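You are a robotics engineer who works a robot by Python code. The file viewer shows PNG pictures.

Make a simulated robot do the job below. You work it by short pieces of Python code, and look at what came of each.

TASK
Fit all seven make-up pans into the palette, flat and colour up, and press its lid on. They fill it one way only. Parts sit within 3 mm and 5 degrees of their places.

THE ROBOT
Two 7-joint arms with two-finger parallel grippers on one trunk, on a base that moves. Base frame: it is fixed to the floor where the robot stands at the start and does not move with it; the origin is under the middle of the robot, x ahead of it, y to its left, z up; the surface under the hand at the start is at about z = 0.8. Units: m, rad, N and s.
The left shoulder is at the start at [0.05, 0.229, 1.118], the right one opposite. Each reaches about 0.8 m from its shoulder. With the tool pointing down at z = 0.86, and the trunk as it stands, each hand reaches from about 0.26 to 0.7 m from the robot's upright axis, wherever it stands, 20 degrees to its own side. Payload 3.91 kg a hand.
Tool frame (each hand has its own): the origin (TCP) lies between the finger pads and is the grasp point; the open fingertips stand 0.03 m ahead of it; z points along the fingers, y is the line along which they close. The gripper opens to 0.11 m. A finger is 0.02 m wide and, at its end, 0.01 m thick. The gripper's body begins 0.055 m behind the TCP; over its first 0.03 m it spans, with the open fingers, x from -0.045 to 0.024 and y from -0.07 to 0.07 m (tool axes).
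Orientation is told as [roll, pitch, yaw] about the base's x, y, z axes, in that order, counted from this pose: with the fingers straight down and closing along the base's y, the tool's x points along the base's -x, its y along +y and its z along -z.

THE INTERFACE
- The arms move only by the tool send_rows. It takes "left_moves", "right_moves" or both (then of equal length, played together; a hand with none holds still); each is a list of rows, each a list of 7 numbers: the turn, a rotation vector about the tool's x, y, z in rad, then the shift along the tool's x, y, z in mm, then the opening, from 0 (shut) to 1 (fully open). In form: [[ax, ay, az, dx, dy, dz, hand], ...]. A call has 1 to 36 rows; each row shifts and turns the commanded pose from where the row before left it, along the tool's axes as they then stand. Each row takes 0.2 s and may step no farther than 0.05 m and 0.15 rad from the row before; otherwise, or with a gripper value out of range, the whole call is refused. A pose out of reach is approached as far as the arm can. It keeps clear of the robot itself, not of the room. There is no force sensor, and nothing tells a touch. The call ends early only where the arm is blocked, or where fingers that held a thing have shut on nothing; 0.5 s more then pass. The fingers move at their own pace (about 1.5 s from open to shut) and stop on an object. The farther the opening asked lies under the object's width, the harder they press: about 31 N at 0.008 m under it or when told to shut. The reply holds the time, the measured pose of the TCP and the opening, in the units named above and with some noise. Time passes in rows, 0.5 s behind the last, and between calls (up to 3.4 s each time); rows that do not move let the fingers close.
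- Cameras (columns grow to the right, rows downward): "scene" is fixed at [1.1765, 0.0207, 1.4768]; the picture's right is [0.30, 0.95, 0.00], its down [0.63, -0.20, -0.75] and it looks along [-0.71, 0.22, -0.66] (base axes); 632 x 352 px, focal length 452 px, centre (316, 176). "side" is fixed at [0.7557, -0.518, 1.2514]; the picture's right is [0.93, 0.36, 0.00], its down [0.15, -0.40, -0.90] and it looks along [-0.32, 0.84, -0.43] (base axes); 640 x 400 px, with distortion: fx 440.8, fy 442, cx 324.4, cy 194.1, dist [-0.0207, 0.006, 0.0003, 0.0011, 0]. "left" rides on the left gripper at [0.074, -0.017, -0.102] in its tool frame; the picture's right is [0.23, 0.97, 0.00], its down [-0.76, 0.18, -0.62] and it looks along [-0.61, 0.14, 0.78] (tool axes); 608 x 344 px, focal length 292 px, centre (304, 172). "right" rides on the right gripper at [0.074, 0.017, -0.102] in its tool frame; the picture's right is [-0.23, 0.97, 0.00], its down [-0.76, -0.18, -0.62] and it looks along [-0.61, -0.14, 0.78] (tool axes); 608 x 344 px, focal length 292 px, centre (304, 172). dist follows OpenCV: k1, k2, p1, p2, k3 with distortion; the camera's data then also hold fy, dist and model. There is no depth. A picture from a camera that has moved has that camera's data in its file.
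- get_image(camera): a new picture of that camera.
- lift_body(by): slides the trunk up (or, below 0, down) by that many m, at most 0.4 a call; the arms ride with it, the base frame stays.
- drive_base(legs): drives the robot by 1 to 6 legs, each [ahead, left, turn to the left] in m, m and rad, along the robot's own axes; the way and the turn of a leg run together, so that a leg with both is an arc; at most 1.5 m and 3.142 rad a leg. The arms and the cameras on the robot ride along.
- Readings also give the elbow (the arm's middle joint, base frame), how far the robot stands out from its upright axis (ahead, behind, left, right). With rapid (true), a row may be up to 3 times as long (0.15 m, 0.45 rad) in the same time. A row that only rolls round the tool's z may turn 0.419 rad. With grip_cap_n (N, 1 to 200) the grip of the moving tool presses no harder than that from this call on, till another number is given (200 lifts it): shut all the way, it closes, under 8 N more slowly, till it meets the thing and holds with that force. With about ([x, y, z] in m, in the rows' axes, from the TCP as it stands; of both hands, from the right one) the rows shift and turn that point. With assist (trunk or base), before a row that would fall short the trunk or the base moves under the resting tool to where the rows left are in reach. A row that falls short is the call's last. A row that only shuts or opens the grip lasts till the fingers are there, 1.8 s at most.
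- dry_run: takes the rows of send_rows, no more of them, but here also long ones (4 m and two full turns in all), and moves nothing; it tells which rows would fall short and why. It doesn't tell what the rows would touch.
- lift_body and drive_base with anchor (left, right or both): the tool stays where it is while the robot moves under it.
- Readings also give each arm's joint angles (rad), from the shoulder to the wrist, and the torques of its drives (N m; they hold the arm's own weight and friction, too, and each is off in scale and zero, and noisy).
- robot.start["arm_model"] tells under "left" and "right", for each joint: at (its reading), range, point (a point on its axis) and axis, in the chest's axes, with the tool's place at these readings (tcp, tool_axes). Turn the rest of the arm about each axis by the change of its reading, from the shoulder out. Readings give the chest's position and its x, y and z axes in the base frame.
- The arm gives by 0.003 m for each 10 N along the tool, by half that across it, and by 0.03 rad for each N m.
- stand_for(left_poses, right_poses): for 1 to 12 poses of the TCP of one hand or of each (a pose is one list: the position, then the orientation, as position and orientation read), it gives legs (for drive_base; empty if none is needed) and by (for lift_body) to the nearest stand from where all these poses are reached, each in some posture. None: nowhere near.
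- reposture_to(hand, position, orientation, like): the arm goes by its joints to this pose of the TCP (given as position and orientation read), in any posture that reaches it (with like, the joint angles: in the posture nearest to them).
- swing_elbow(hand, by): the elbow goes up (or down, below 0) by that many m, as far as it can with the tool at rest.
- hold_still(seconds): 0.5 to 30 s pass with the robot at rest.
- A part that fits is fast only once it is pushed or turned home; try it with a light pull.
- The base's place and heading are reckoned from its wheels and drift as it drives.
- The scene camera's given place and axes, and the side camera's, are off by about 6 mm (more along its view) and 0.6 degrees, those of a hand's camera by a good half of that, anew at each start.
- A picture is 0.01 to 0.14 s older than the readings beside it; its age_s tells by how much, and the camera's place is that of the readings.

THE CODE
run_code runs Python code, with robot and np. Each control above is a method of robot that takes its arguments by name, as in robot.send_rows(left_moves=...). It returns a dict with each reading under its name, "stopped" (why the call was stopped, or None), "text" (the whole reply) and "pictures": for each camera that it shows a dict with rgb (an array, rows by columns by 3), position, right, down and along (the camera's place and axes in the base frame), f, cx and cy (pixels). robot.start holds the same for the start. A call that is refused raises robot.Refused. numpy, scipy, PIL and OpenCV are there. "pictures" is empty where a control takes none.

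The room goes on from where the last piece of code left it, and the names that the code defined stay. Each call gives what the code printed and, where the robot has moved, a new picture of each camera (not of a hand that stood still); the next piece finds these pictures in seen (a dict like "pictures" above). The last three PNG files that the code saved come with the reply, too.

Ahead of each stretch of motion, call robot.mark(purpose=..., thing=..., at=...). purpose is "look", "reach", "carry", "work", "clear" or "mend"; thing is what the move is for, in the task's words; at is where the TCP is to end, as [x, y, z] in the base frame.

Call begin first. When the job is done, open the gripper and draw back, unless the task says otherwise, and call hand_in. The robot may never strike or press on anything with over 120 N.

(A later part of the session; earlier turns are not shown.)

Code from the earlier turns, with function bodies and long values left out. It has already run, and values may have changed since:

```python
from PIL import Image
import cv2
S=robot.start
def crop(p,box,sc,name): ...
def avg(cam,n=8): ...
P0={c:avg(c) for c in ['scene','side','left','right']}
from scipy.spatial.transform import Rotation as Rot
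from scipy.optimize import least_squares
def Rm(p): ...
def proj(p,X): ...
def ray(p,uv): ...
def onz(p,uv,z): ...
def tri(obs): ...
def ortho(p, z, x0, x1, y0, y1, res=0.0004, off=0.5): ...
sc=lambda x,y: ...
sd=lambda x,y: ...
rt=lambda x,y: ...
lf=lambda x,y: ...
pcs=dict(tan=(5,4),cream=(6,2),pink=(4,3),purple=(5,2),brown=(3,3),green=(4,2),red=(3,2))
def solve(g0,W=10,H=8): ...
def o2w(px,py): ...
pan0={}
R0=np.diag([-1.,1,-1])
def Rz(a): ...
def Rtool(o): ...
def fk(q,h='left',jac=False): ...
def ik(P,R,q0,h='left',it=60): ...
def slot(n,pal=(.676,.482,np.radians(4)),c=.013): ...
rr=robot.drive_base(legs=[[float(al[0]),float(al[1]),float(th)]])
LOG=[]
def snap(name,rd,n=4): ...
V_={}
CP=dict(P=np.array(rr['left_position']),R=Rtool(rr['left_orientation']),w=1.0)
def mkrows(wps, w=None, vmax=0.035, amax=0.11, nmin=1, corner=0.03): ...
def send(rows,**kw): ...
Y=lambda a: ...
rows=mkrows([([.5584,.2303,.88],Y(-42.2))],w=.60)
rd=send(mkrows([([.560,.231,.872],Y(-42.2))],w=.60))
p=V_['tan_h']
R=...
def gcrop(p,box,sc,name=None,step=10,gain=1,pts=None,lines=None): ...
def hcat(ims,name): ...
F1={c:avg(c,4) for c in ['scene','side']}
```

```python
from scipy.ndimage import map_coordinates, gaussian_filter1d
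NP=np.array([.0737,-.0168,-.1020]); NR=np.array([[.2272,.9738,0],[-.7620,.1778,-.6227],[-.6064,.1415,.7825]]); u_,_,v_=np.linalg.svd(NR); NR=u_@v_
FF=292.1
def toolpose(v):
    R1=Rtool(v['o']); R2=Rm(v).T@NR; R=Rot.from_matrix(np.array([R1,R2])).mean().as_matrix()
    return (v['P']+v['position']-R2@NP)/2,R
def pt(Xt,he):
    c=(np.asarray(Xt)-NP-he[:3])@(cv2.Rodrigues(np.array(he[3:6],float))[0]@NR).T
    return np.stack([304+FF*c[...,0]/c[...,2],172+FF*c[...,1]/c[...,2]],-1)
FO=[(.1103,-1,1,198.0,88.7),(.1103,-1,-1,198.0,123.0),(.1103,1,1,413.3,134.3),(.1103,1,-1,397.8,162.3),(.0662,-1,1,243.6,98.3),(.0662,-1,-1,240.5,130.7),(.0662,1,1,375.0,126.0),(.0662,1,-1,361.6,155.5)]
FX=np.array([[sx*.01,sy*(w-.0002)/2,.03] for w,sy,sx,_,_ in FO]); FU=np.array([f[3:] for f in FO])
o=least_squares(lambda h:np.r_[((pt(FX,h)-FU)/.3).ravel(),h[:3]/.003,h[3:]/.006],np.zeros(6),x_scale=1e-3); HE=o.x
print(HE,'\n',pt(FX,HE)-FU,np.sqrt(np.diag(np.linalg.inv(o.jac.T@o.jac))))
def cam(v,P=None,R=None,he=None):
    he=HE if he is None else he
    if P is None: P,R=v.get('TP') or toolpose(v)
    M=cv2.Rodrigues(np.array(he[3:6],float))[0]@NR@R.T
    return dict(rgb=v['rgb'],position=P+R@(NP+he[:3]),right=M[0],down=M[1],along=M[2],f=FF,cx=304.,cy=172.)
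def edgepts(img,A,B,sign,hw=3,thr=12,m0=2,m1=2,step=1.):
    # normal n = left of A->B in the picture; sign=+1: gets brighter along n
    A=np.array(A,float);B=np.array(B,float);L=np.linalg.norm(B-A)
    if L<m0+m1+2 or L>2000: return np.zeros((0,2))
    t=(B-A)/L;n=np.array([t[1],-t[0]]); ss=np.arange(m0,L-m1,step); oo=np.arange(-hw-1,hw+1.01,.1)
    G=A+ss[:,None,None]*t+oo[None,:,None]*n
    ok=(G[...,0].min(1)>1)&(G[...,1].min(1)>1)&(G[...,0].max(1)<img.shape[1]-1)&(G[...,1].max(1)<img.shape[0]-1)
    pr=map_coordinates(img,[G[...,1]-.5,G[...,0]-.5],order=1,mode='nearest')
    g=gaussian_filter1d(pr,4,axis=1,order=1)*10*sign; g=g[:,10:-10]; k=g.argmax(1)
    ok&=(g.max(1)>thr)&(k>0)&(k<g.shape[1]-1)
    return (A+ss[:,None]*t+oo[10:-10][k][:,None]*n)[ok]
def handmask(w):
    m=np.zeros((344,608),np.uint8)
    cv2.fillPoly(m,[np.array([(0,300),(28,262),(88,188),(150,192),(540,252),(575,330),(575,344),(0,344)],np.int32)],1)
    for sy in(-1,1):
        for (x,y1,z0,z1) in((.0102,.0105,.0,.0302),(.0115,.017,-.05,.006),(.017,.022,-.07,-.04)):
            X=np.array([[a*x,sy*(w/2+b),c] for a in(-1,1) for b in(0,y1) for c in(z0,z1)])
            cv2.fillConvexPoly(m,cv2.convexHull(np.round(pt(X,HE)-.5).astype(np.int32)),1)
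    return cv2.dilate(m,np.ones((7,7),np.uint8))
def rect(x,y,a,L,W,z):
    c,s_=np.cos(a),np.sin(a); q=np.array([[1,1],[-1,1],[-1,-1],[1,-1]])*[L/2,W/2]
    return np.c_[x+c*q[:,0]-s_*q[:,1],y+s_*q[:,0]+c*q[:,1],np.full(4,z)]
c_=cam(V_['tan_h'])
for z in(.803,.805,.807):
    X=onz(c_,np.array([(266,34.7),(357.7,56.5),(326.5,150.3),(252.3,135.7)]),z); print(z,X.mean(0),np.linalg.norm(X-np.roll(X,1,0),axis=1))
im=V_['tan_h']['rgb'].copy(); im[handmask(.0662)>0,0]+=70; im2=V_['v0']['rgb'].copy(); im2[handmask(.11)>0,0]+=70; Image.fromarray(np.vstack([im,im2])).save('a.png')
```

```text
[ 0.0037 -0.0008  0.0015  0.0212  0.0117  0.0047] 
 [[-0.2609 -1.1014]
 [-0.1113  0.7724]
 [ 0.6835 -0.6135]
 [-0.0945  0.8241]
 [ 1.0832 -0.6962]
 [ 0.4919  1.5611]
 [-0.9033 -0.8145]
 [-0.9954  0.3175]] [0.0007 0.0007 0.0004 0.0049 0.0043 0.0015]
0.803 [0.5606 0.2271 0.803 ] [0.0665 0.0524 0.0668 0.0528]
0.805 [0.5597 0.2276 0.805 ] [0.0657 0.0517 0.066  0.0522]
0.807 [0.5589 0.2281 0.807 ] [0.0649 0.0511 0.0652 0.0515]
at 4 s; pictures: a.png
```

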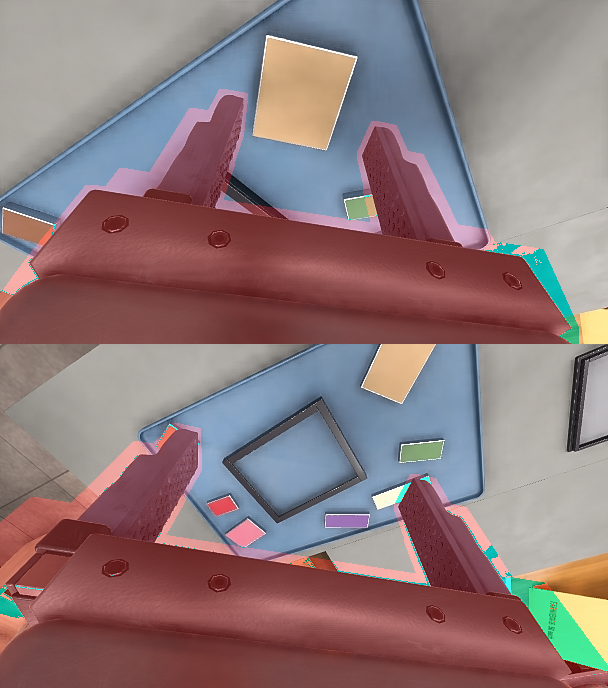

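```python
v=P0['left']; v.update(name='S',P=np.array(S['left_position']),o=np.array(S['left_orientation']),w=.1103); V_['S']=v
PAR={};PRI={}
def addpar(k,val,sig,mean=None):
    PAR[k]=np.array(val,float).ravel(); PRI[k]=(np.array(val if mean is None else mean,float).ravel(),np.broadcast_to(np.array(sig,float),PAR[k].shape).copy())
addpar('he',np.zeros(6),[.003]*3+[.006]*3)
addpar('fin',[.01,0.,.03],[.001,.002,.0002])
addpar('cell',[.013,.001],[.0005,.0006]); addpar('ztray',[.805],[.01]); addpar('bias',[0.2],[.3])
for n in pan0: addpar('t_'+n,pan0[n],[.01,.01,.1])
FIX=dict(scene=P0['scene'],side=P0['side'],right=P0['right'])
for c in FIX: addpar('v_'+c,np.zeros(6),[.007]*3+[.01]*3)
def addview(n,sig=None):
    V_[n]['T0']=toolpose(V_[n]); addpar('v_'+n,np.zeros(6),sig or [.0004]*3+[.0008]*3)
addview('S',[.003,.003,.0004,.0008,.0008,.005]);addview('v0');addview('tan_h')
rod=lambda a:cv2.Rodrigues(np.array(a,float))[0]
def vtool(n,G=None):
    G=G or PAR; P,R=V_[n]['T0']; dv=G['v_'+n]; return P+dv[:3],rod(dv[3:])@R
def vcam(n,G=None):
    G=G or PAR
    if n in FIX:
        q=dict(FIX[n]); dv=G['v_'+n]; M=Rm(q)@rod(dv[3:]).T; q.update(position=q['position']+dv[:3],right=M[0],down=M[1],along=M[2]); return q
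    return cam(V_[n],*vtool(n,G),he=G['he'])
def pdim(n,G=None):
    G=G or PAR; return np.array(pcs[n])*G['cell'][0]-G['cell'][1]
GEO={}
for n in pan0: GEO['t_'+n]=(lambda G,vn,n=n:rect(*G['t_'+n],*pdim(n,G),G['ztray'][0]))
OBS={}
def observe(vn,gn,edges=(0,1,2,3),inside=+1,hw=3,thr=12,chan=lambda a:a[...,0],excl=None,bias=1,minn=5):
    c=vcam(vn); X=GEO[gn](PAR,vn); uv=proj(c,X); img=chan(c['rgb'].astype(float))
    if ((X-c['position'])@c['along']).min()<.03: return
    mask=None if vn in FIX else handmask(V_[vn]['w'])
    if excl is not None: mask=excl if mask is None else mask|excl
    for e in edges:
        OBS.pop((vn,gn,e),None)
        A,B=uv[e],uv[(e+1)%4]; t=B-A; nn=np.array([t[1],-t[0]]); sg=np.sign(nn@(uv.mean(0)-A))*inside
        q=edgepts(img,A,B,sg,hw,thr)
        if mask is not None and len(q): q=q[mask[q[:,1].astype(int),q[:,0].astype(int)]==0]
        if len(q)>=minn: OBS[(vn,gn,e)]=(q,sg*bias)
def eres(key,G,cc,gc):
    vn,gn,e=key;q,sg=OBS[key]
    if vn not in cc: cc[vn]=vcam(vn,G)
    if (vn,gn) not in gc: gc[vn,gn]=proj(cc[vn],GEO[gn](G,vn))
    uv=gc[vn,gn];A,B=uv[e],uv[(e+1)%4];t=(B-A)/np.linalg.norm(B-A)
    return (q-A)@np.array([t[1],-t[0]])+sg*G['bias'][0]
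def fres(G):
    X=np.array([[sx*G['fin'][0],sy*(w+G['fin'][1])/2,G['fin'][2]] for w,sy,sx,_,_ in FO]); return pt(X,G['he'])-np.array([f[3:] for f in FO])
SD={}
def BA(free=None,views=None,show=()):
    global HE
    free=free or list(PAR); keys=[k for k in OBS if views is None or k[0] in views]
    sz=np.cumsum([0]+[len(PAR[k]) for k in free]); sg=np.concatenate([PRI[k][1] for k in free]); mu=np.concatenate([PRI[k][0] for k in free])
    def un(x):
        G=dict(PAR); x=mu+x*sg
        for i,k in enumerate(free): G[k]=x[sz[i]:sz[i+1]]
        return G
    def f(x):
        G=un(x);cc={};gc={};out=[x,fres(G).ravel()/.4]
        for k in keys:
            r_=eres(k,G,cc,gc); r_=r_/(1+(r_/.6)**2)**.25; out.append(r_/np.sqrt(.3**2+len(r_)*(.3 if k[0] in FIX else .15)**2))
        return np.concatenate(out)
    o=least_squares(f,(np.concatenate([PAR[k] for k in free])-mu)/sg,diff_step=None,max_nfev=15); PAR.update(un(o.x)); HE=PAR['he']
    sd_=np.sqrt(np.diag(np.linalg.inv(o.jac.T@o.jac)))*sg
    for i,k in enumerate(free): SD[k]=sd_[sz[i]:sz[i+1]]
    for k in show: print(k,np.round(PAR[k]*1000,2),'+-',np.round(SD[k]*1000,2))
    return o.cost
def rep(views=None):
    for k in OBS:
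        if views is None or k[0] in views: r_=eres(k,PAR,{},{}); print(k,len(r_),'med %.2f sd %.2f'%(np.median(r_)*np.sign(OBS[k][1] or 1),r_.std()))
def overlay(vn,gns,box,sc,name=None,gain=1):
    c=vcam(vn); pts=[OBS[k][0] for k in OBS if k[0]==vn]
    return gcrop(c,box,sc,name,20,gain,np.vstack(pts) if pts else None,[proj(c,GEO[g](PAR,vn))[[0,1,2,3,0]] for g in gns])
vis=dict(scene=list(pan0),side=list(pan0),right=['tan','green','pink','red','brown'],S=['tan','brown'],v0=list(pan0),tan_h=['tan','green','brown'])
import time;t0=time.time()
for hw in (6,3,2):
    for vn in vis:
        for n in vis[vn]: observe(vn,'t_'+n,hw=hw)
    print(BA(show=PAR if hw==2 else ()),time.time()-t0)
print(fres(PAR)); rep(['tan_h','v0'])
overlay('tan_h',['t_'+n for n in vis['tan_h']],(0,20,400,260),4,'a.png');overlay('v0',['t_'+n for n in pan0],(140,0,460,220),4,'b.png')
```

```text
87.23218505812608 2.14048171043396
70.97042512598419 3.3858017921447754
he [ 2.29 -2.44 -2.79  1.66  0.55  0.87] +- [0.52 0.33 0.82 2.05 1.76 1.28]
fin [ 9.59  2.09 30.02] +- [0.1  0.55 0.2 ]
cell [12.85  0.66] +- [0.07 0.31]
ztray [811.14] +- [1.1]
bias [295.81] +- [71.16]
t_tan [ 556.68  230.1  -732.83] +- [0.56 0.39 3.15]
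t_green [  664.29   239.93 -1825.63] +- [0.76 0.46 8.54]
t_cream [  718.11   207.36 -1502.98] +- [ 0.9   0.54 12.19]
t_purple [  737.38   123.32 -1943.8 ] +- [ 0.95  0.61 10.8 ]
t_pink [  705.48   -27.94 -1256.85] +- [ 0.97  0.88 10.48]
t_red [  646.62   -32.25 -1565.33] +- [ 0.85  0.87 14.13]
t_brown [  545.93   -34.05 -1098.18] +- [0.75 0.95 9.31]
v_scene [ 0.53  1.28 -1.41 -5.52  9.22 -4.49] +- [2.95 3.26 2.82 3.24 3.57 2.68]
v_side [ 0.    1.29  2.88  2.08 -0.59  3.76] +- [2.55 2.28 2.34 2.16 2.91 2.4 ]
v_right [-1.85  2.29  3.33  5.54  3.   -2.47] +- [1.55 2.06 1.68 3.8  3.98 2.69]
v_S [ 1.7   1.21 -0.05  0.4   0.09 -1.61] +- [0.89 0.8  0.35 0.75 0.78 1.72]
v_v0 [-0.1  -0.13  0.04 -0.17 -0.12 -0.1 ] +- [0.34 0.35 0.35 0.74 0.77 0.74]
v_tan_h [ 0.1   0.1  -0.02 -0.18  0.29  0.23] +- [0.34 0.35 0.36 0.72 0.77 0.76]
68.53525084928721 4.829241514205933
[[ 0.0312 -0.2733]
 [-0.2285 -0.1433]
 [-0.0507  0.071 ]
 [ 0.277   0.0592]
 [ 0.407  -0.0585]
 [-0.2008  0.5437]
 [-0.4584  0.1077]
 [ 0.22   -0.2911]]
('v0', 't_tan', 0) 65 med 0.00 sd 0.12
('v0', 't_tan', 2) 43 med 0.10 sd 0.15
('v0', 't_tan', 3) 41 med -0.00 sd 0.16
('v0', 't_green', 0) 36 med 0.05 sd 0.29
('v0', 't_green', 1) 16 med 0.05 sd 0.24
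('v0', 't_green', 2) 40 med -0.01 sd 0.23
('v0', 't_green', 3) 15 med 0.11 sd 0.19
('v0', 't_cream', 0) 13 med 0.21 sd 0.12
('v0', 't_cream', 2) 30 med 0.19 sd 0.19
('v0', 't_cream', 3) 11 med 0.01 sd 0.18
('v0', 't_purple', 0) 39 med -0.20 sd 0.08
('v0', 't_purple', 1) 10 med -0.14 sd 0.28
('v0', 't_purple', 2) 41 med -0.21 sd 0.05
('v0', 't_purple', 3) 10 med -0.11 sd 0.15
('v0', 't_pink', 0) 22 med 0.25 sd 0.16
('v0', 't_pink', 1) 20 med 0.10 sd 0.09
('v0', 't_pink', 2) 25 med 0.11 sd 0.12
('v0', 't_pink', 3) 18 med 0.24 sd 0.06
('v0', 't_red', 0) 21 med -0.00 sd 0.21
('v0', 't_red', 1) 13 med 0.09 sd 0.08
('v0', 't_red', 2) 21 med 0.20 sd 0.17
('v0', 't_red', 3) 13 med -0.10 sd 0.20
('v0', 't_brown', 2) 18 med -0.09 sd 0.11
('tan_h', 't_tan', 0) 95 med 0.01 sd 0.16
('tan_h', 't_tan', 1) 90 med -0.00 sd 0.20
('tan_h', 't_tan', 2) 98 med 0.00 sd 0.18
('tan_h', 't_tan', 3) 72 med -0.00 sd 0.26
('tan_h', 't_green', 0) 11 med -0.11 sd 0.27
('tan_h', 't_green', 2) 20 med 0.00 sd 0.18
('tan_h', 't_green', 3) 18 med 0.01 sd 0.20
('tan_h', 't_brown', 1) 52 med -0.18 sd 0.15
('tan_h', 't_brown', 3) 33 med -0.24 sd 0.62
at 4 s; pictures: a.png, b.png
```

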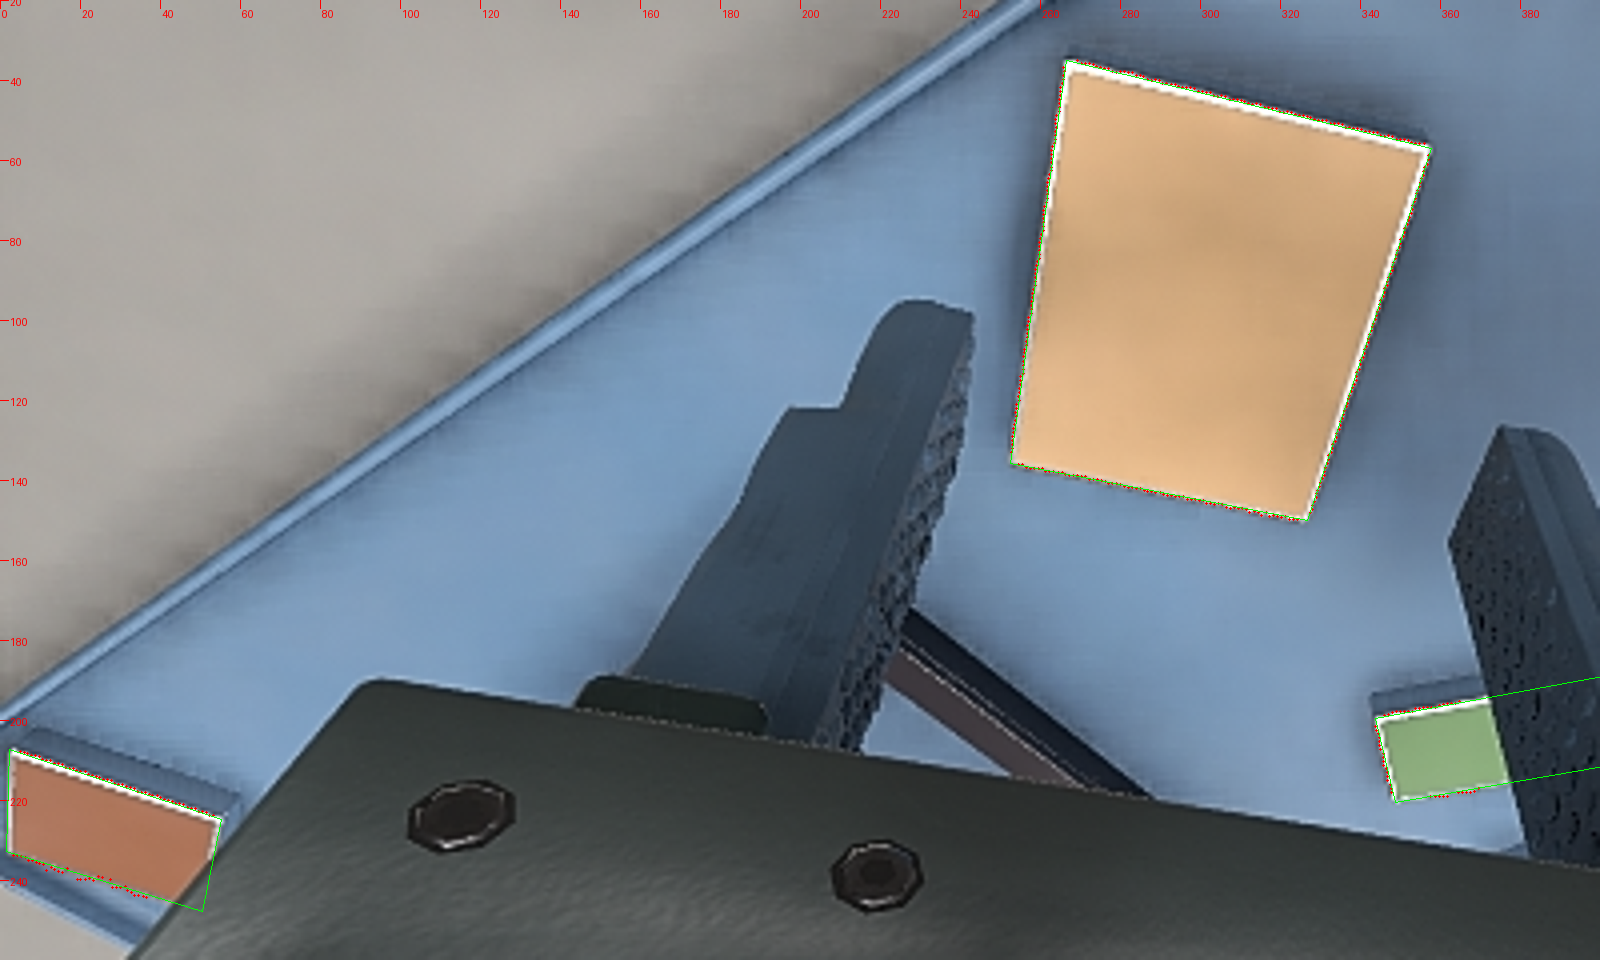

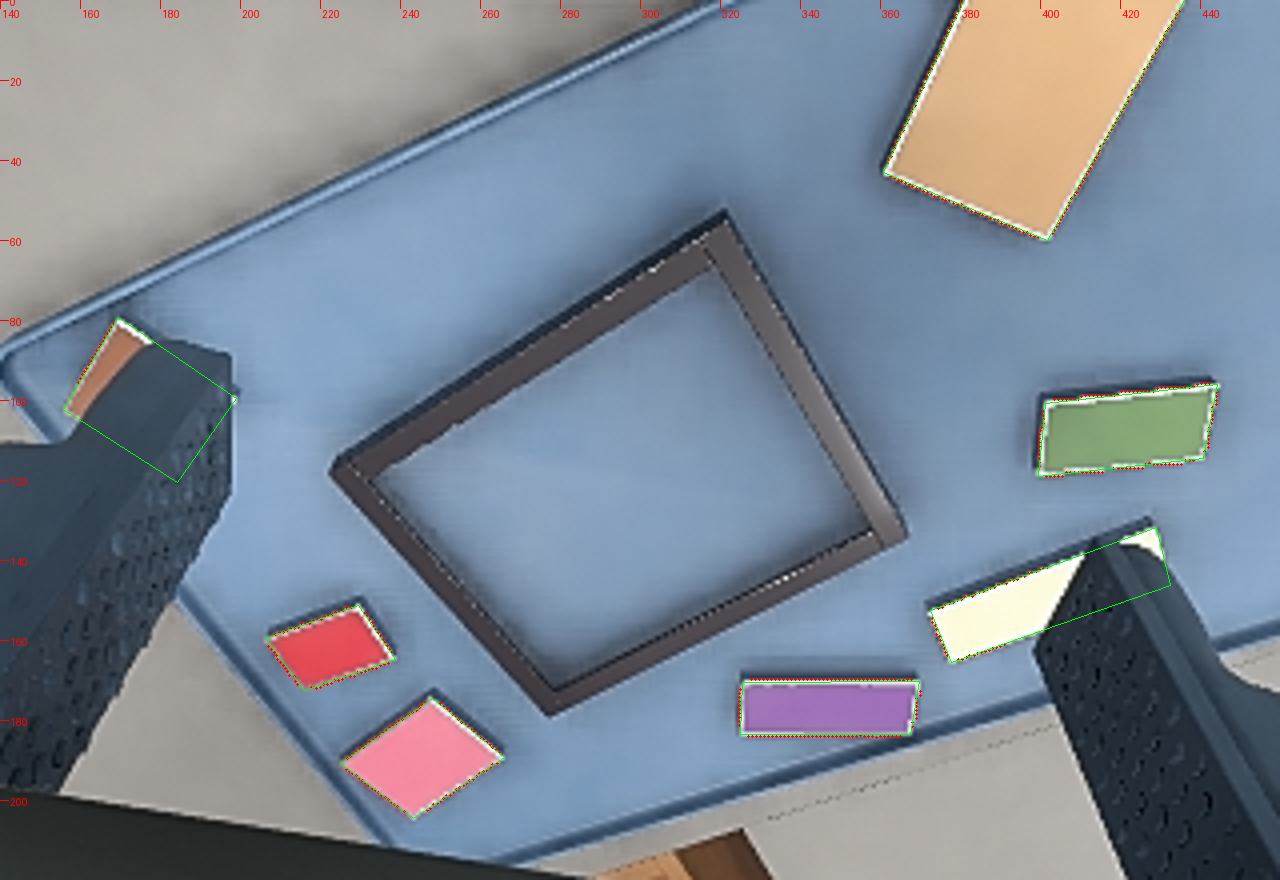

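```python
c=vcam('tan_h')
for n in('brown','green'):
    X=GEO['t_'+n](PAR,0)
    for dz in(0,.004,.005,.006,.007): print(n,dz,np.round(proj(c,X-[0,0,dz]),1).tolist())
def fingerlines(P,R,w):
    L=[]
    for sy in(-1,1):
        L.append(np.array([[.01,sy*w/2,0.005],[.01,sy*w/2,.03],[-.01,sy*w/2,.03],[-.01,sy*w/2,0.005]])@R.T+P)
        L.append(np.array([[.01,sy*w/2,.03],[.01,sy*(w/2+.01),.03],[-.01,sy*(w/2+.01),.03],[-.01,sy*w/2,.03]])@R.T+P)
    return L
ims=[]
for cn,box in(('scene',(295,175,360,230)),('side',(338,190,403,245))):
    q=vcam(cn);q['rgb']=F1[cn]['rgb']
    ims.append(gcrop(q,box,12,lines=[proj(q,L) for L in fingerlines(*vtool('tan_h'),.0662)]))
hcat(ims,'a.png')
gcrop(c,(0,190,80,250),14,'b.png')
gcrop(c,(205,160,305,230),12,'c.png',gain=1.6)
```

```text
brown 0 [[50.6, 247.9], [55.3, 225.0], [2.4, 207.4], [1.5, 232.9]]
brown 0.004 [[53.5, 244.3], [58.4, 221.4], [6.4, 203.9], [5.2, 229.3]]
brown 0.005 [[54.2, 243.4], [59.1, 220.6], [7.3, 203.1], [6.1, 228.4]]
brown 0.006 [[54.9, 242.6], [59.9, 219.7], [8.3, 202.2], [7.0, 227.6]]
brown 0.007 [[55.6, 241.7], [60.6, 218.8], [9.3, 201.3], [7.9, 226.7]]
green 0 [[348.8, 220.5], [411.1, 210.0], [410.1, 187.5], [343.8, 199.5]]
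green 0.004 [[348.3, 217.0], [409.7, 206.4], [408.7, 184.0], [343.3, 196.0]]
green 0.005 [[348.1, 216.1], [409.4, 205.5], [408.3, 183.2], [343.1, 195.2]]
green 0.006 [[348.0, 215.2], [409.0, 204.7], [407.9, 182.3], [343.0, 194.3]]
green 0.007 [[347.9, 214.4], [408.7, 203.8], [407.6, 181.5], [342.9, 193.5]]
at 4 s; pictures: a.png, b.png, c.png
```

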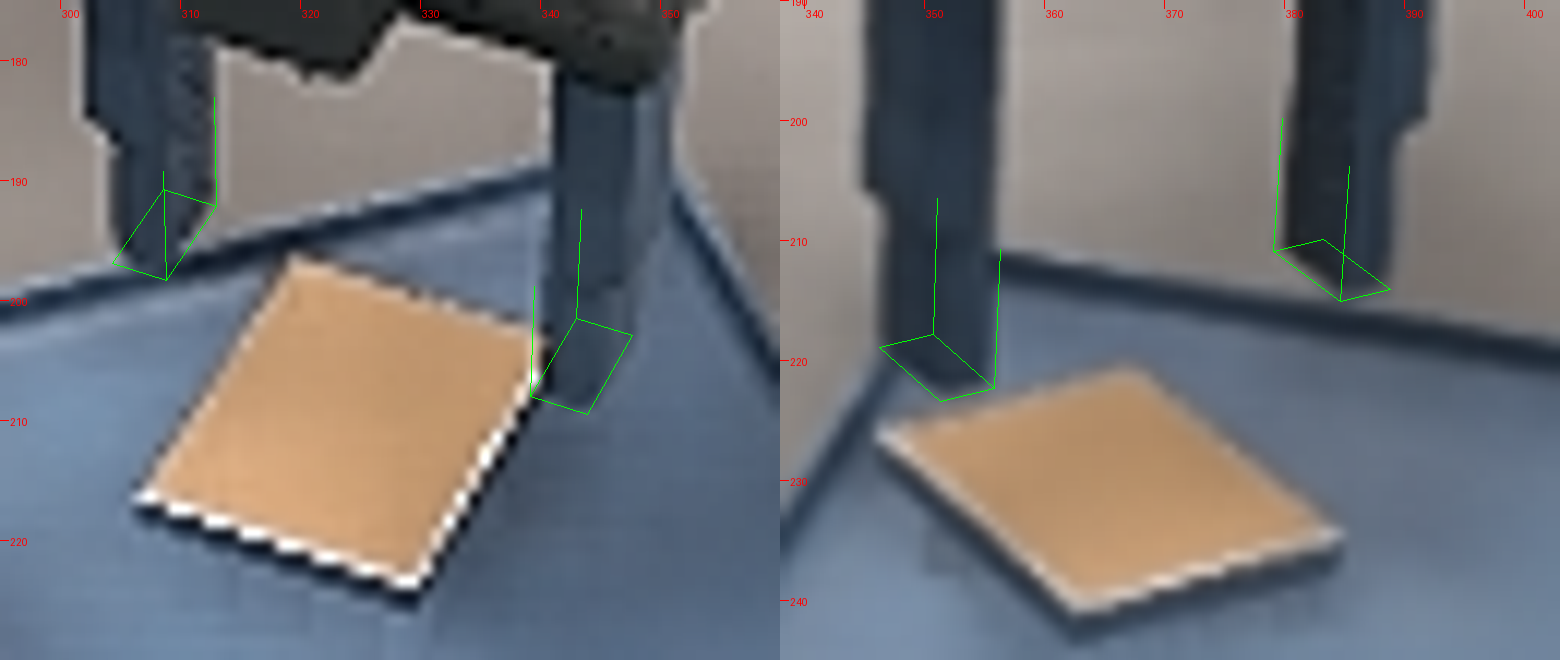

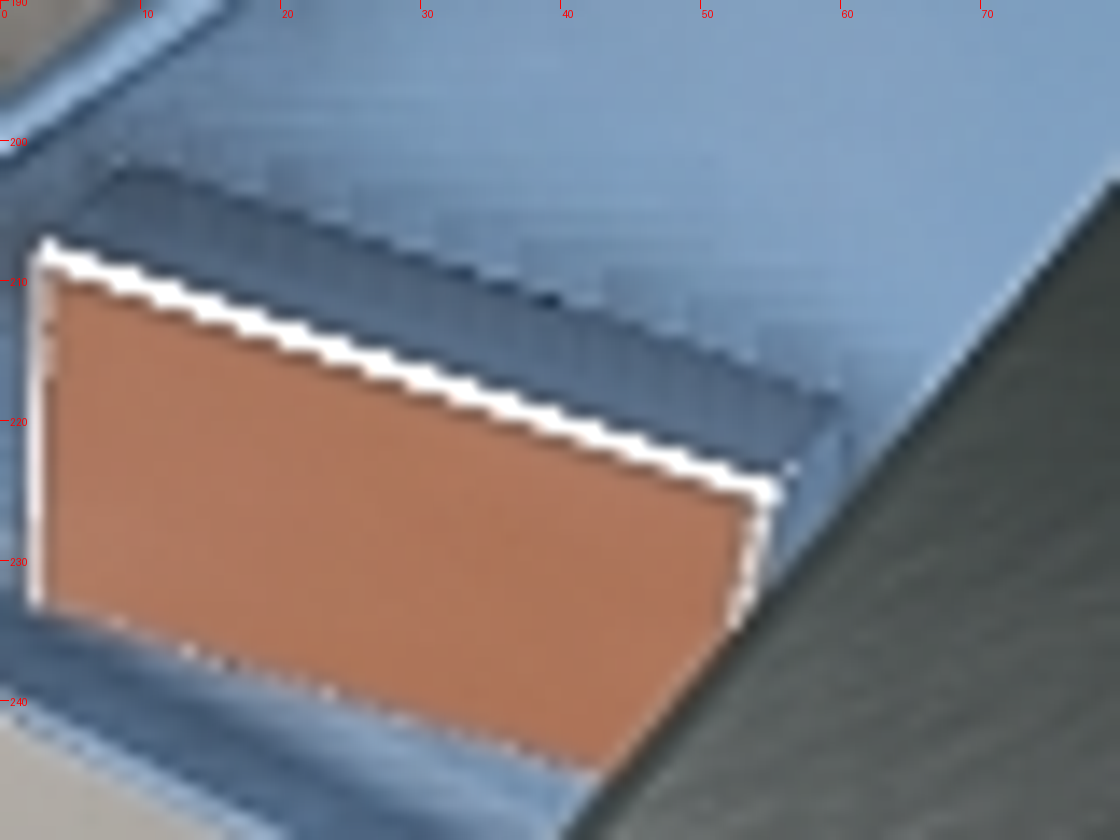

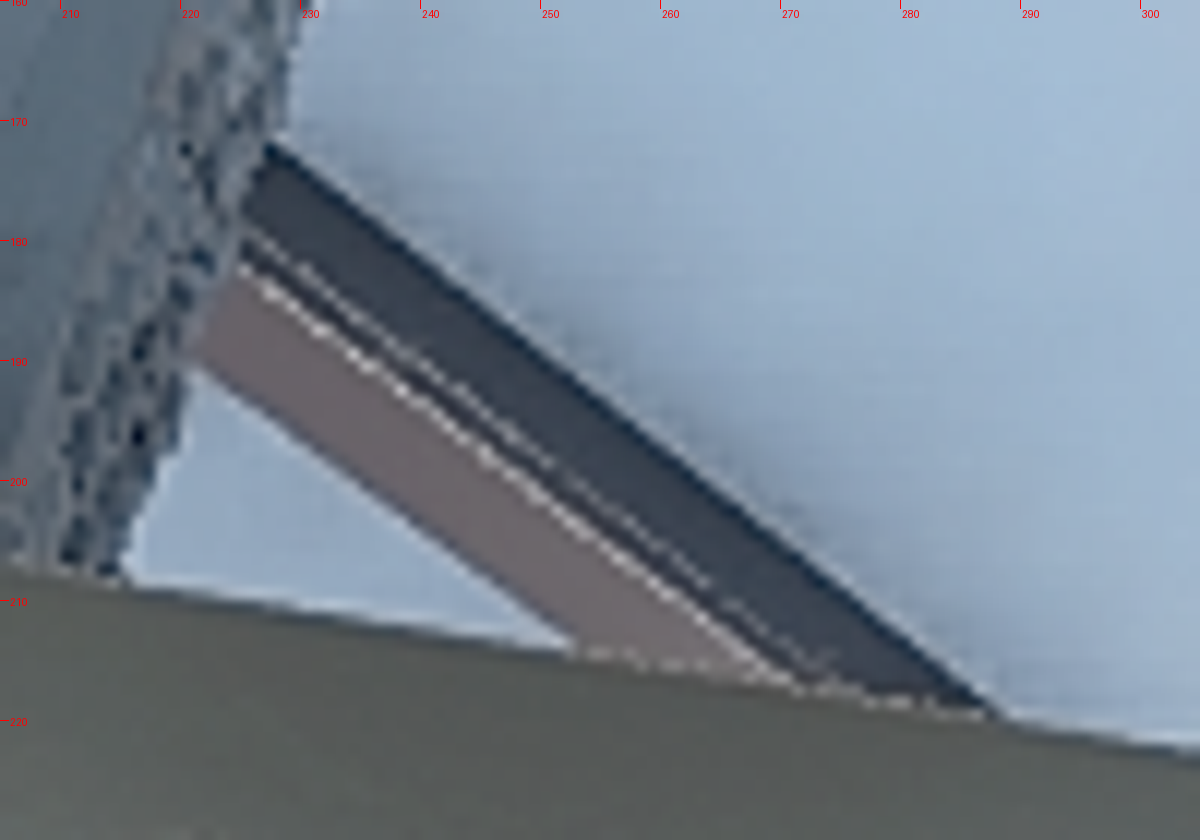

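```python
def offs(n):
    P,R=vtool(n); return P-V_[n]['CP'],Rot.from_matrix(R@V_[n]['CR'].T).as_rotvec()
dP,dR=offs('tan_h'); print(dP,dR)
tg=np.array([*PAR['t_tan'][:2],.8370])-dP
rows=mkrows([(tg,Y(np.degrees(PAR['t_tan'][2]-dR[2])))],vmax=.02)
rows+=[[0,0,0,0,0,0,CP['w']],[0,0,0,0,0,0,0]]
rd=send(rows,grip_cap_n=15); p=snap('tan_g',rd); addview('tan_g')
gcrop(p,(220,30,420,190),6,'a.png')
```

```text
[0.0003 0.0014 0.0001] [-0.0009  0.0016 -0.0016]
t 6.6 stopped None cmd [0.5564 0.2287 0.8369] [ 0.      0.     -0.7313] 
  meas [0.5571, 0.2268, 0.8376] [-0.001, 0.001, -0.727] w 0.051 
  q [-0.579, 1.738, 0.168, 2.117, 1.473, -1.145, 0.51] tq [6.08, 8.63, 5.05, 0.27, -0.01, 0.04, 0.02] chest [0.0658, 0.0936, 1.1181]
at 7 s; pictures: scene, left, side, a.png
```

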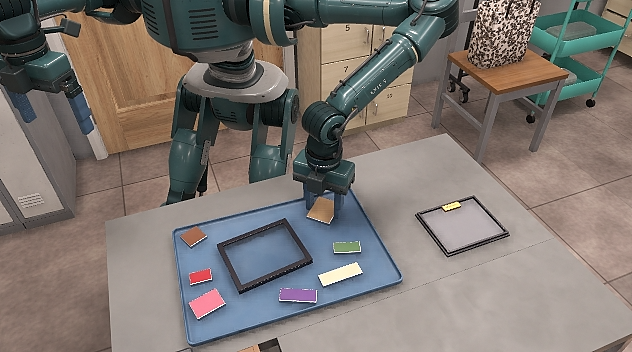

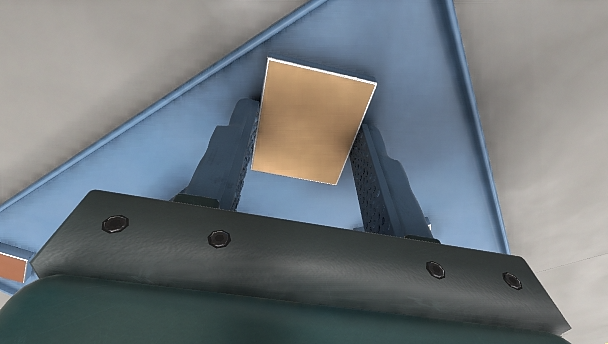

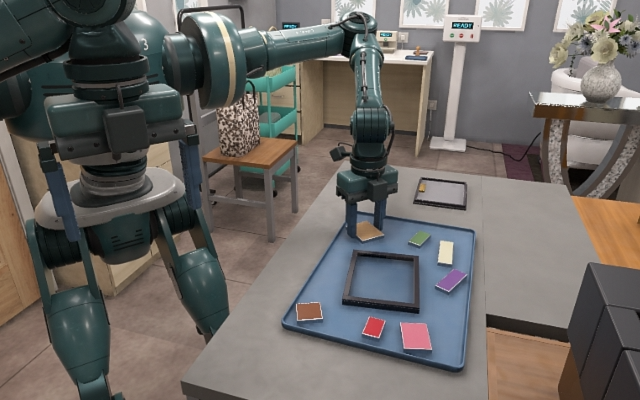

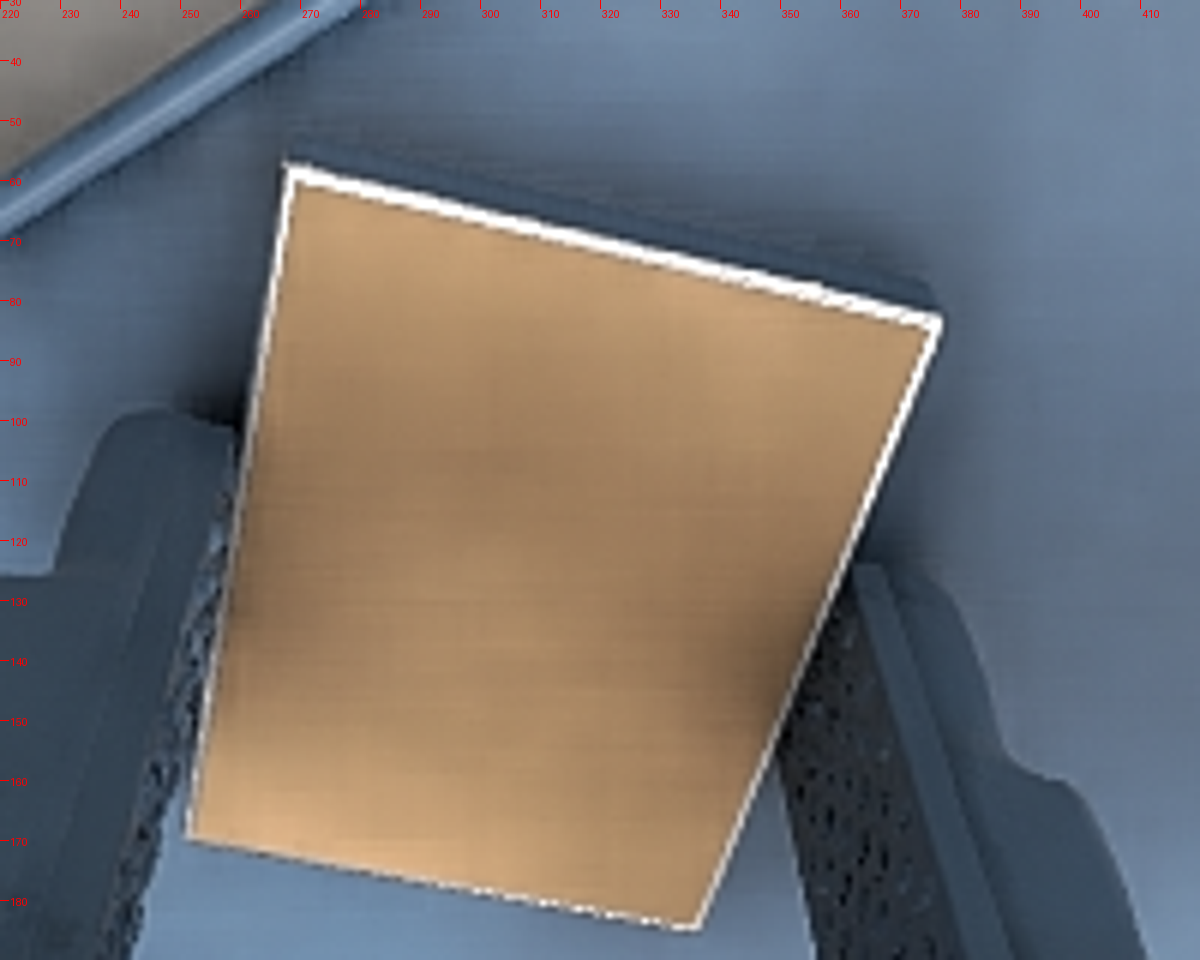

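```python
def addheld(key,n,across):
    # across: index of pan dimension that lies along tool y
    addpar(key,[0,0,.027,0,0,0],[.004,.001,.004,.004,.02,.006])
    def g(G,vn,dz=0):
        D=pdim(n,G); h=G[key]; X=rect(0,0,0,D[1-across],D[across],dz)@rod(h[3:]).T+h[:3]; P,R=vtool(vn,G); return X@R.T+P
    GEO[key]=g
addheld('h_tan','tan',1)
addpar('g_tan',PAR['t_tan'],[.004,.004,.02]); GEO['g_tan']=lambda G,vn:rect(*G['g_tan'],*pdim('tan',G),G['ztray'][0])
for hw in(5,2):
    observe('tan_g','g_tan',hw=hw); observe('tan_g','t_brown',hw=hw,edges=(0,1))
    BA(show=['he','fin','cell','ztray','g_tan','t_tan','v_tan_g'] if hw==2 else ())
P,R=vtool('tan_g'); print(P,(GEO['g_tan'](PAR,0)-P)@R, offs('tan_g'))
print(pt(np.array([[.0096,-.0265,.03],[.0096,.0265,.03]]),HE))
rep(['tan_g'])
hcat([gcrop(V_['tan_g'],(225,90,275,150),14,gain=2),gcrop(V_['tan_g'],(335,110,385,170),14,gain=2)],'a.png')
F2={c:avg(c,4) for c in ['scene','side']}
ims=[]
for cn,box in(('scene',(295,180,360,235)),('side',(335,195,400,250))):
    ims.append(gcrop(F2[cn],box,12,gain=1.5))
hcat(ims,'b.png')
```

```text
he [ 2.18 -2.46 -2.79  1.11  0.32  0.69] +- [0.51 0.33 0.82 1.93 1.73 1.27]
fin [ 9.59  2.06 30.02] +- [0.1  0.55 0.2 ]
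cell [12.84  0.78] +- [0.07 0.3 ]
ztray [811.81] +- [0.97]
g_tan [ 555.86  229.24 -728.6 ] +- [0.59 0.42 3.37]
t_tan [ 556.52  230.05 -732.92] +- [0.55 0.38 3.14]
v_tan_g [-0.05  0.12 -0.34  0.38  0.1  -0.07] +- [0.39 0.37 0.31 0.73 0.79 0.8 ]
[0.557  0.2283 0.8372] [[-0.0303  0.0252  0.0254]
 [ 0.0331  0.0253  0.0255]
 [ 0.0332 -0.0253  0.0255]
 [-0.0303 -0.0254  0.0254]] (array([ 0.0006, -0.0003,  0.0003]), array([0.0008, 0.0011, 0.004 ]))
[[259.4719 101.5355]
 [360.78   123.1561]]
('tan_g', 'g_tan', 0) 55 med 0.11 sd 0.14
('tan_g', 'g_tan', 1) 109 med -0.07 sd 0.25
('tan_g', 'g_tan', 2) 38 med 0.10 sd 0.16
('tan_g', 'g_tan', 3) 83 med -0.11 sd 0.25
('tan_g', 't_brown', 1) 24 med 0.07 sd 0.16
at 7 s; pictures: a.png, b.png
```

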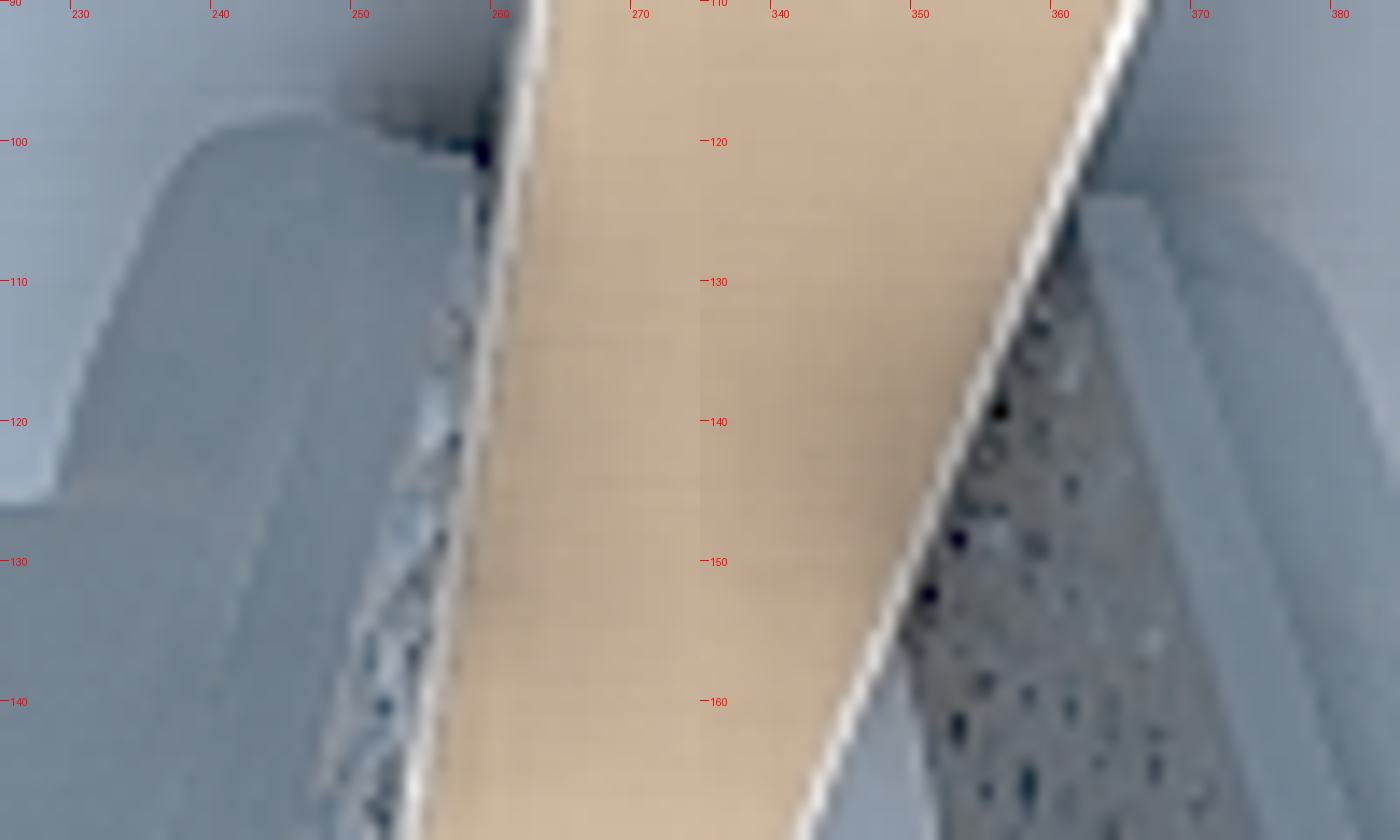

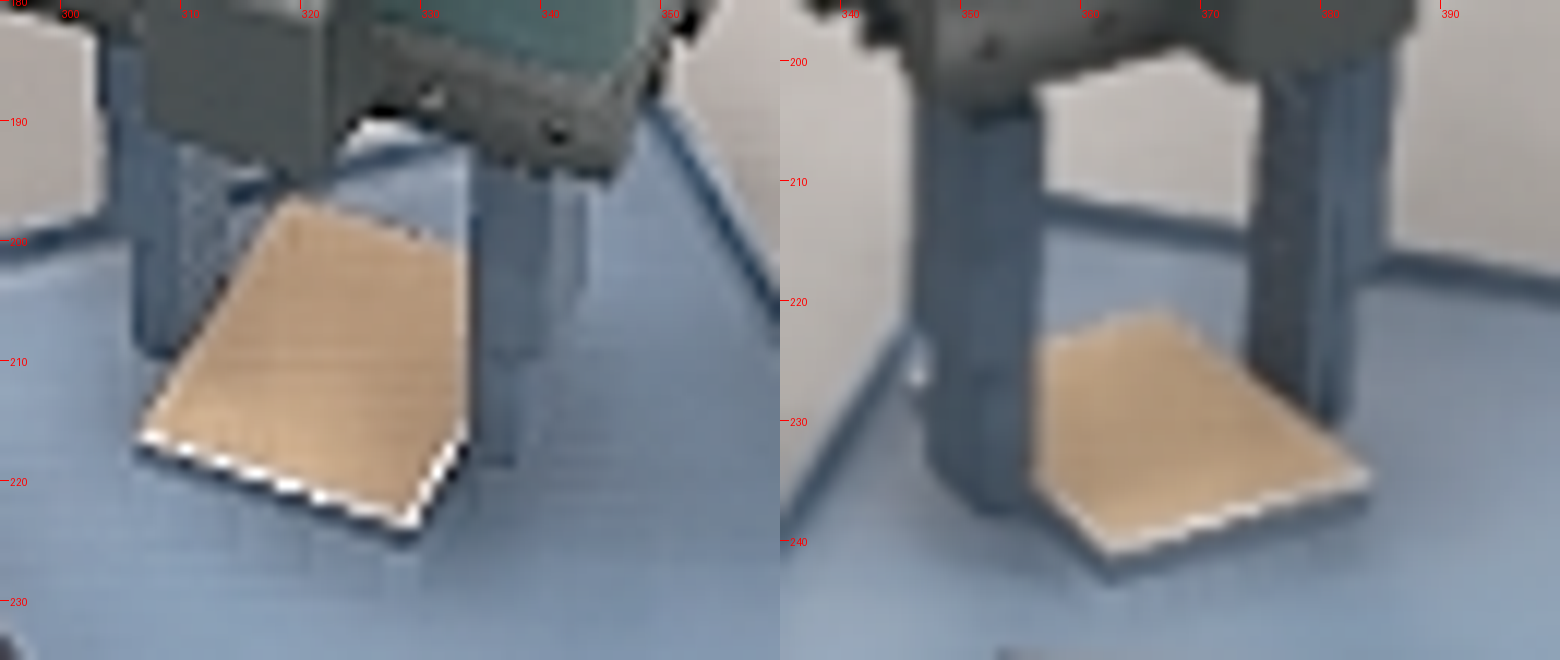

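```python
s_,d_,l_=vcam('scene'),vcam('side'),vcam('S')
Xs=np.array([tri(o)[0] for o in [[(s_,(400+160/9,180+292/9)),(d_,(400+175/12,165+410/12)),(l_,lf(988,403))],[(s_,(400+662/9,180+135/9)),(d_,(400+250/12,165+145/12)),(l_,lf(1230,428))],[(s_,(400+982/9,180+468/9)),(d_,(400+805/12,165+205/12))],[(s_,(400+435/9,180+650/9)),(d_,(400+795/12,165+490/12))]]])
print(Xs,Xs.mean(0)); e=Xs[2]+Xs[3]-Xs[0]-Xs[1]; pal0=(*Xs.mean(0)[:2],np.arctan2(e[1],e[0])); print(np.degrees(pal0[2]))
t=slot('tan',pal0,.0129); ya=np.degrees(pal0[2])-90
rows=mkrows([(CP['P']+[0,0,.055],CP['R']),([*t,.895],Y(ya)),([*t,.865],Y(ya))],corner=.04)
txt=robot.dry_run(left_moves=rows)['text']; print(len(rows),txt)
if 'every row' in txt:
    robot.mark(purpose='carry',thing='tan make-up pan',at=[*map(float,t),.843])
    rd=send(rows); p=snap('tan_p',rd); addview('tan_p'); gcrop(p,(60,0,460,260),4,'a.png',20,1.3)
```

```text
[[0.6218 0.4072 0.8109]
 [0.6117 0.5453 0.8096]
 [0.7264 0.5511 0.8131]
 [0.7356 0.4131 0.8141]] [0.6739 0.4792 0.8119]
2.953448760110245
14 every row is in reach
t 9.9 stopped None cmd [0.698  0.5127 0.865 ] [ 0.      0.     -1.5192] 
  meas [0.6964, 0.515, 0.8642] [0.004, -0.001, -1.518] w 0.0509 
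  q [-0.518, 1.321, 0.649, 1.169, 1.325, -1.588, -1.454] tq [4.55, 13.95, 5.23, 1.14, 0.05, 0.03, -0.04] chest [0.0666, 0.0945, 1.1181]
at 10 s; pictures: scene, left, side, a.png
```

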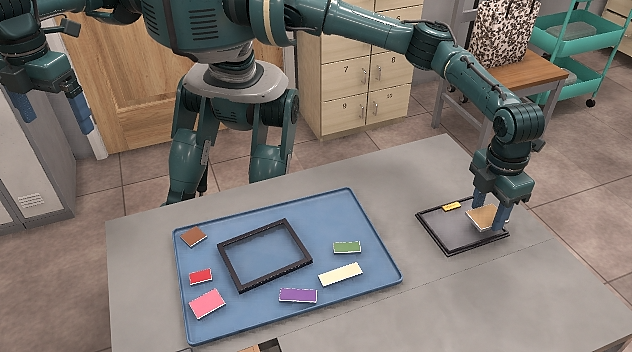

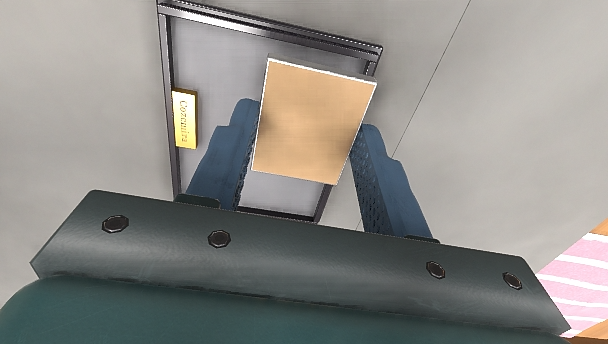

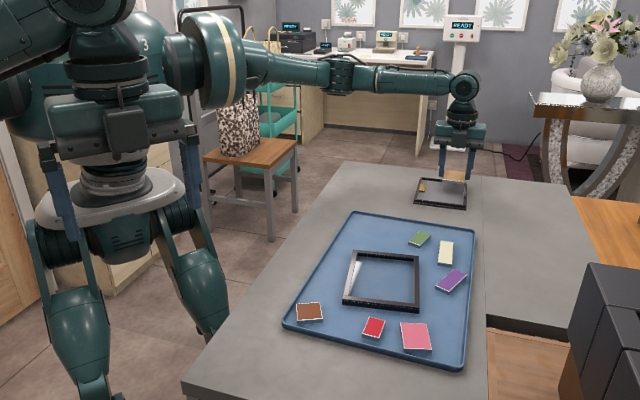

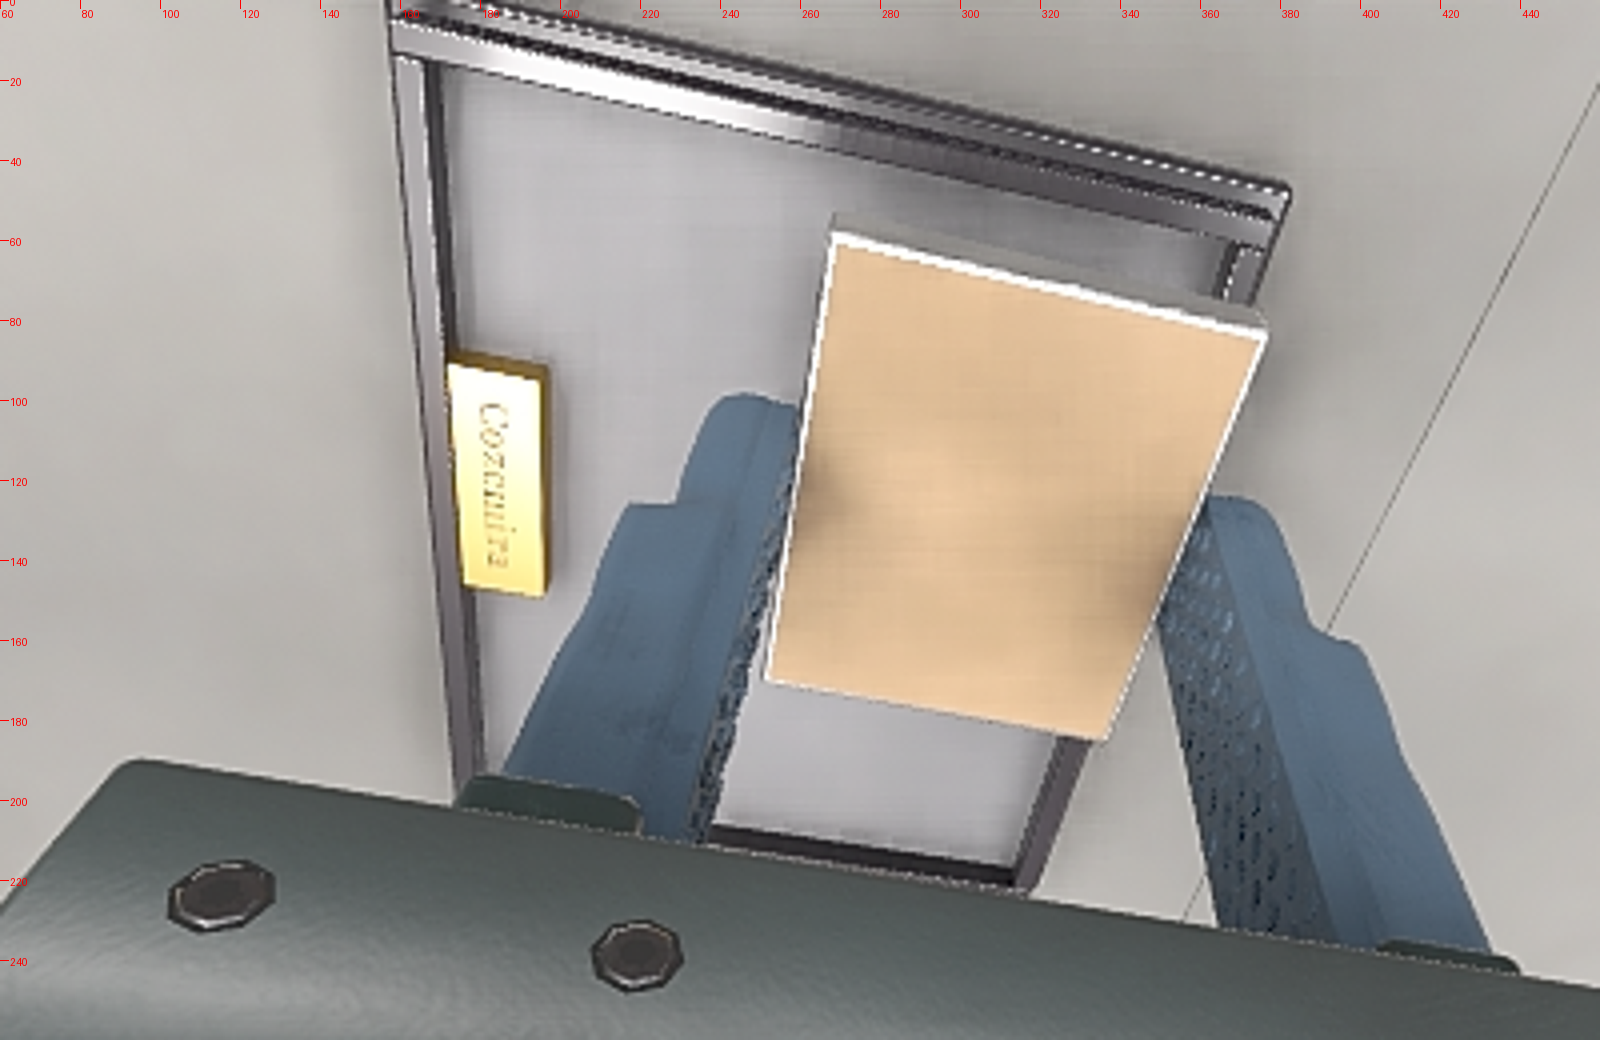

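```python
addpar('pal',pal0,[.005,.005,.03])
addpar('pdim',[.1035,.1293,.004,.003],[.002,.002,.001,.001])  # inner x, inner y, wall, flange
addpar('pz',[.811,.0065,.006,.010],[.004,.002,.002,.003])  # top, depth, flange drop, table drop
def palgeo(k):
    GEO[k+'_it']=lambda G,vn:rect(*G[k],*G['pdim'][:2],G['pz'][0])
    GEO[k+'_ib']=lambda G,vn:rect(*G[k],*G['pdim'][:2],G['pz'][0]-G['pz'][1])
    GEO[k+'_ot']=lambda G,vn:rect(*G[k],*(G['pdim'][:2]+2*G['pdim'][2]),G['pz'][0])
    GEO[k+'_ob']=lambda G,vn:rect(*G[k],*(G['pdim'][:2]+2*G['pdim'][2]),G['pz'][0]-G['pz'][2])
    GEO[k+'_ft']=lambda G,vn:rect(*G[k],*(G['pdim'][:2]+2*G['pdim'][2]+2*G['pdim'][3]),G['pz'][0]-G['pz'][2])
    GEO[k+'_fb']=lambda G,vn:rect(*G[k],*(G['pdim'][:2]+2*G['pdim'][2]+2*G['pdim'][3]),G['pz'][0]-G['pz'][3])
    def gold(G,vn,bot=False):
        g=G['gold']; c=Rz(G[k][2])[:2,:2]@g[:2]+G[k][:2]; return rect(*c,G[k][2],g[2],g[3],G['pz'][0]+(-G['pz'][1] if bot else g[4]))
    GEO[k+'_g']=gold; GEO[k+'_gb']=lambda G,vn:gold(G,vn,True)
addpar('gold',[-.045,.0064,.012,.0377,0],[.001,.001,.001,.001,.001]); palgeo('pal')
p=V_['tan_p']
hcat([gcrop(p,(150,0,205,60),14,gain=1.5),gcrop(p,(335,30,390,90),14,gain=1.5)],'a.png')
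hcat([gcrop(p,(155,80,210,165),12,gain=1.2),gcrop(p,(285,170,345,230),14,gain=1.6)],'b.png')
hcat([overlay('tan_p',['pal_it','pal_ib','pal_ot','pal_g'],(140,0,400,240),4),gcrop(V_['v0'],(555,0,608,120),8,gain=1.6)],'c.png')
```

```text
at 10 s; pictures: a.png, b.png, c.png
```

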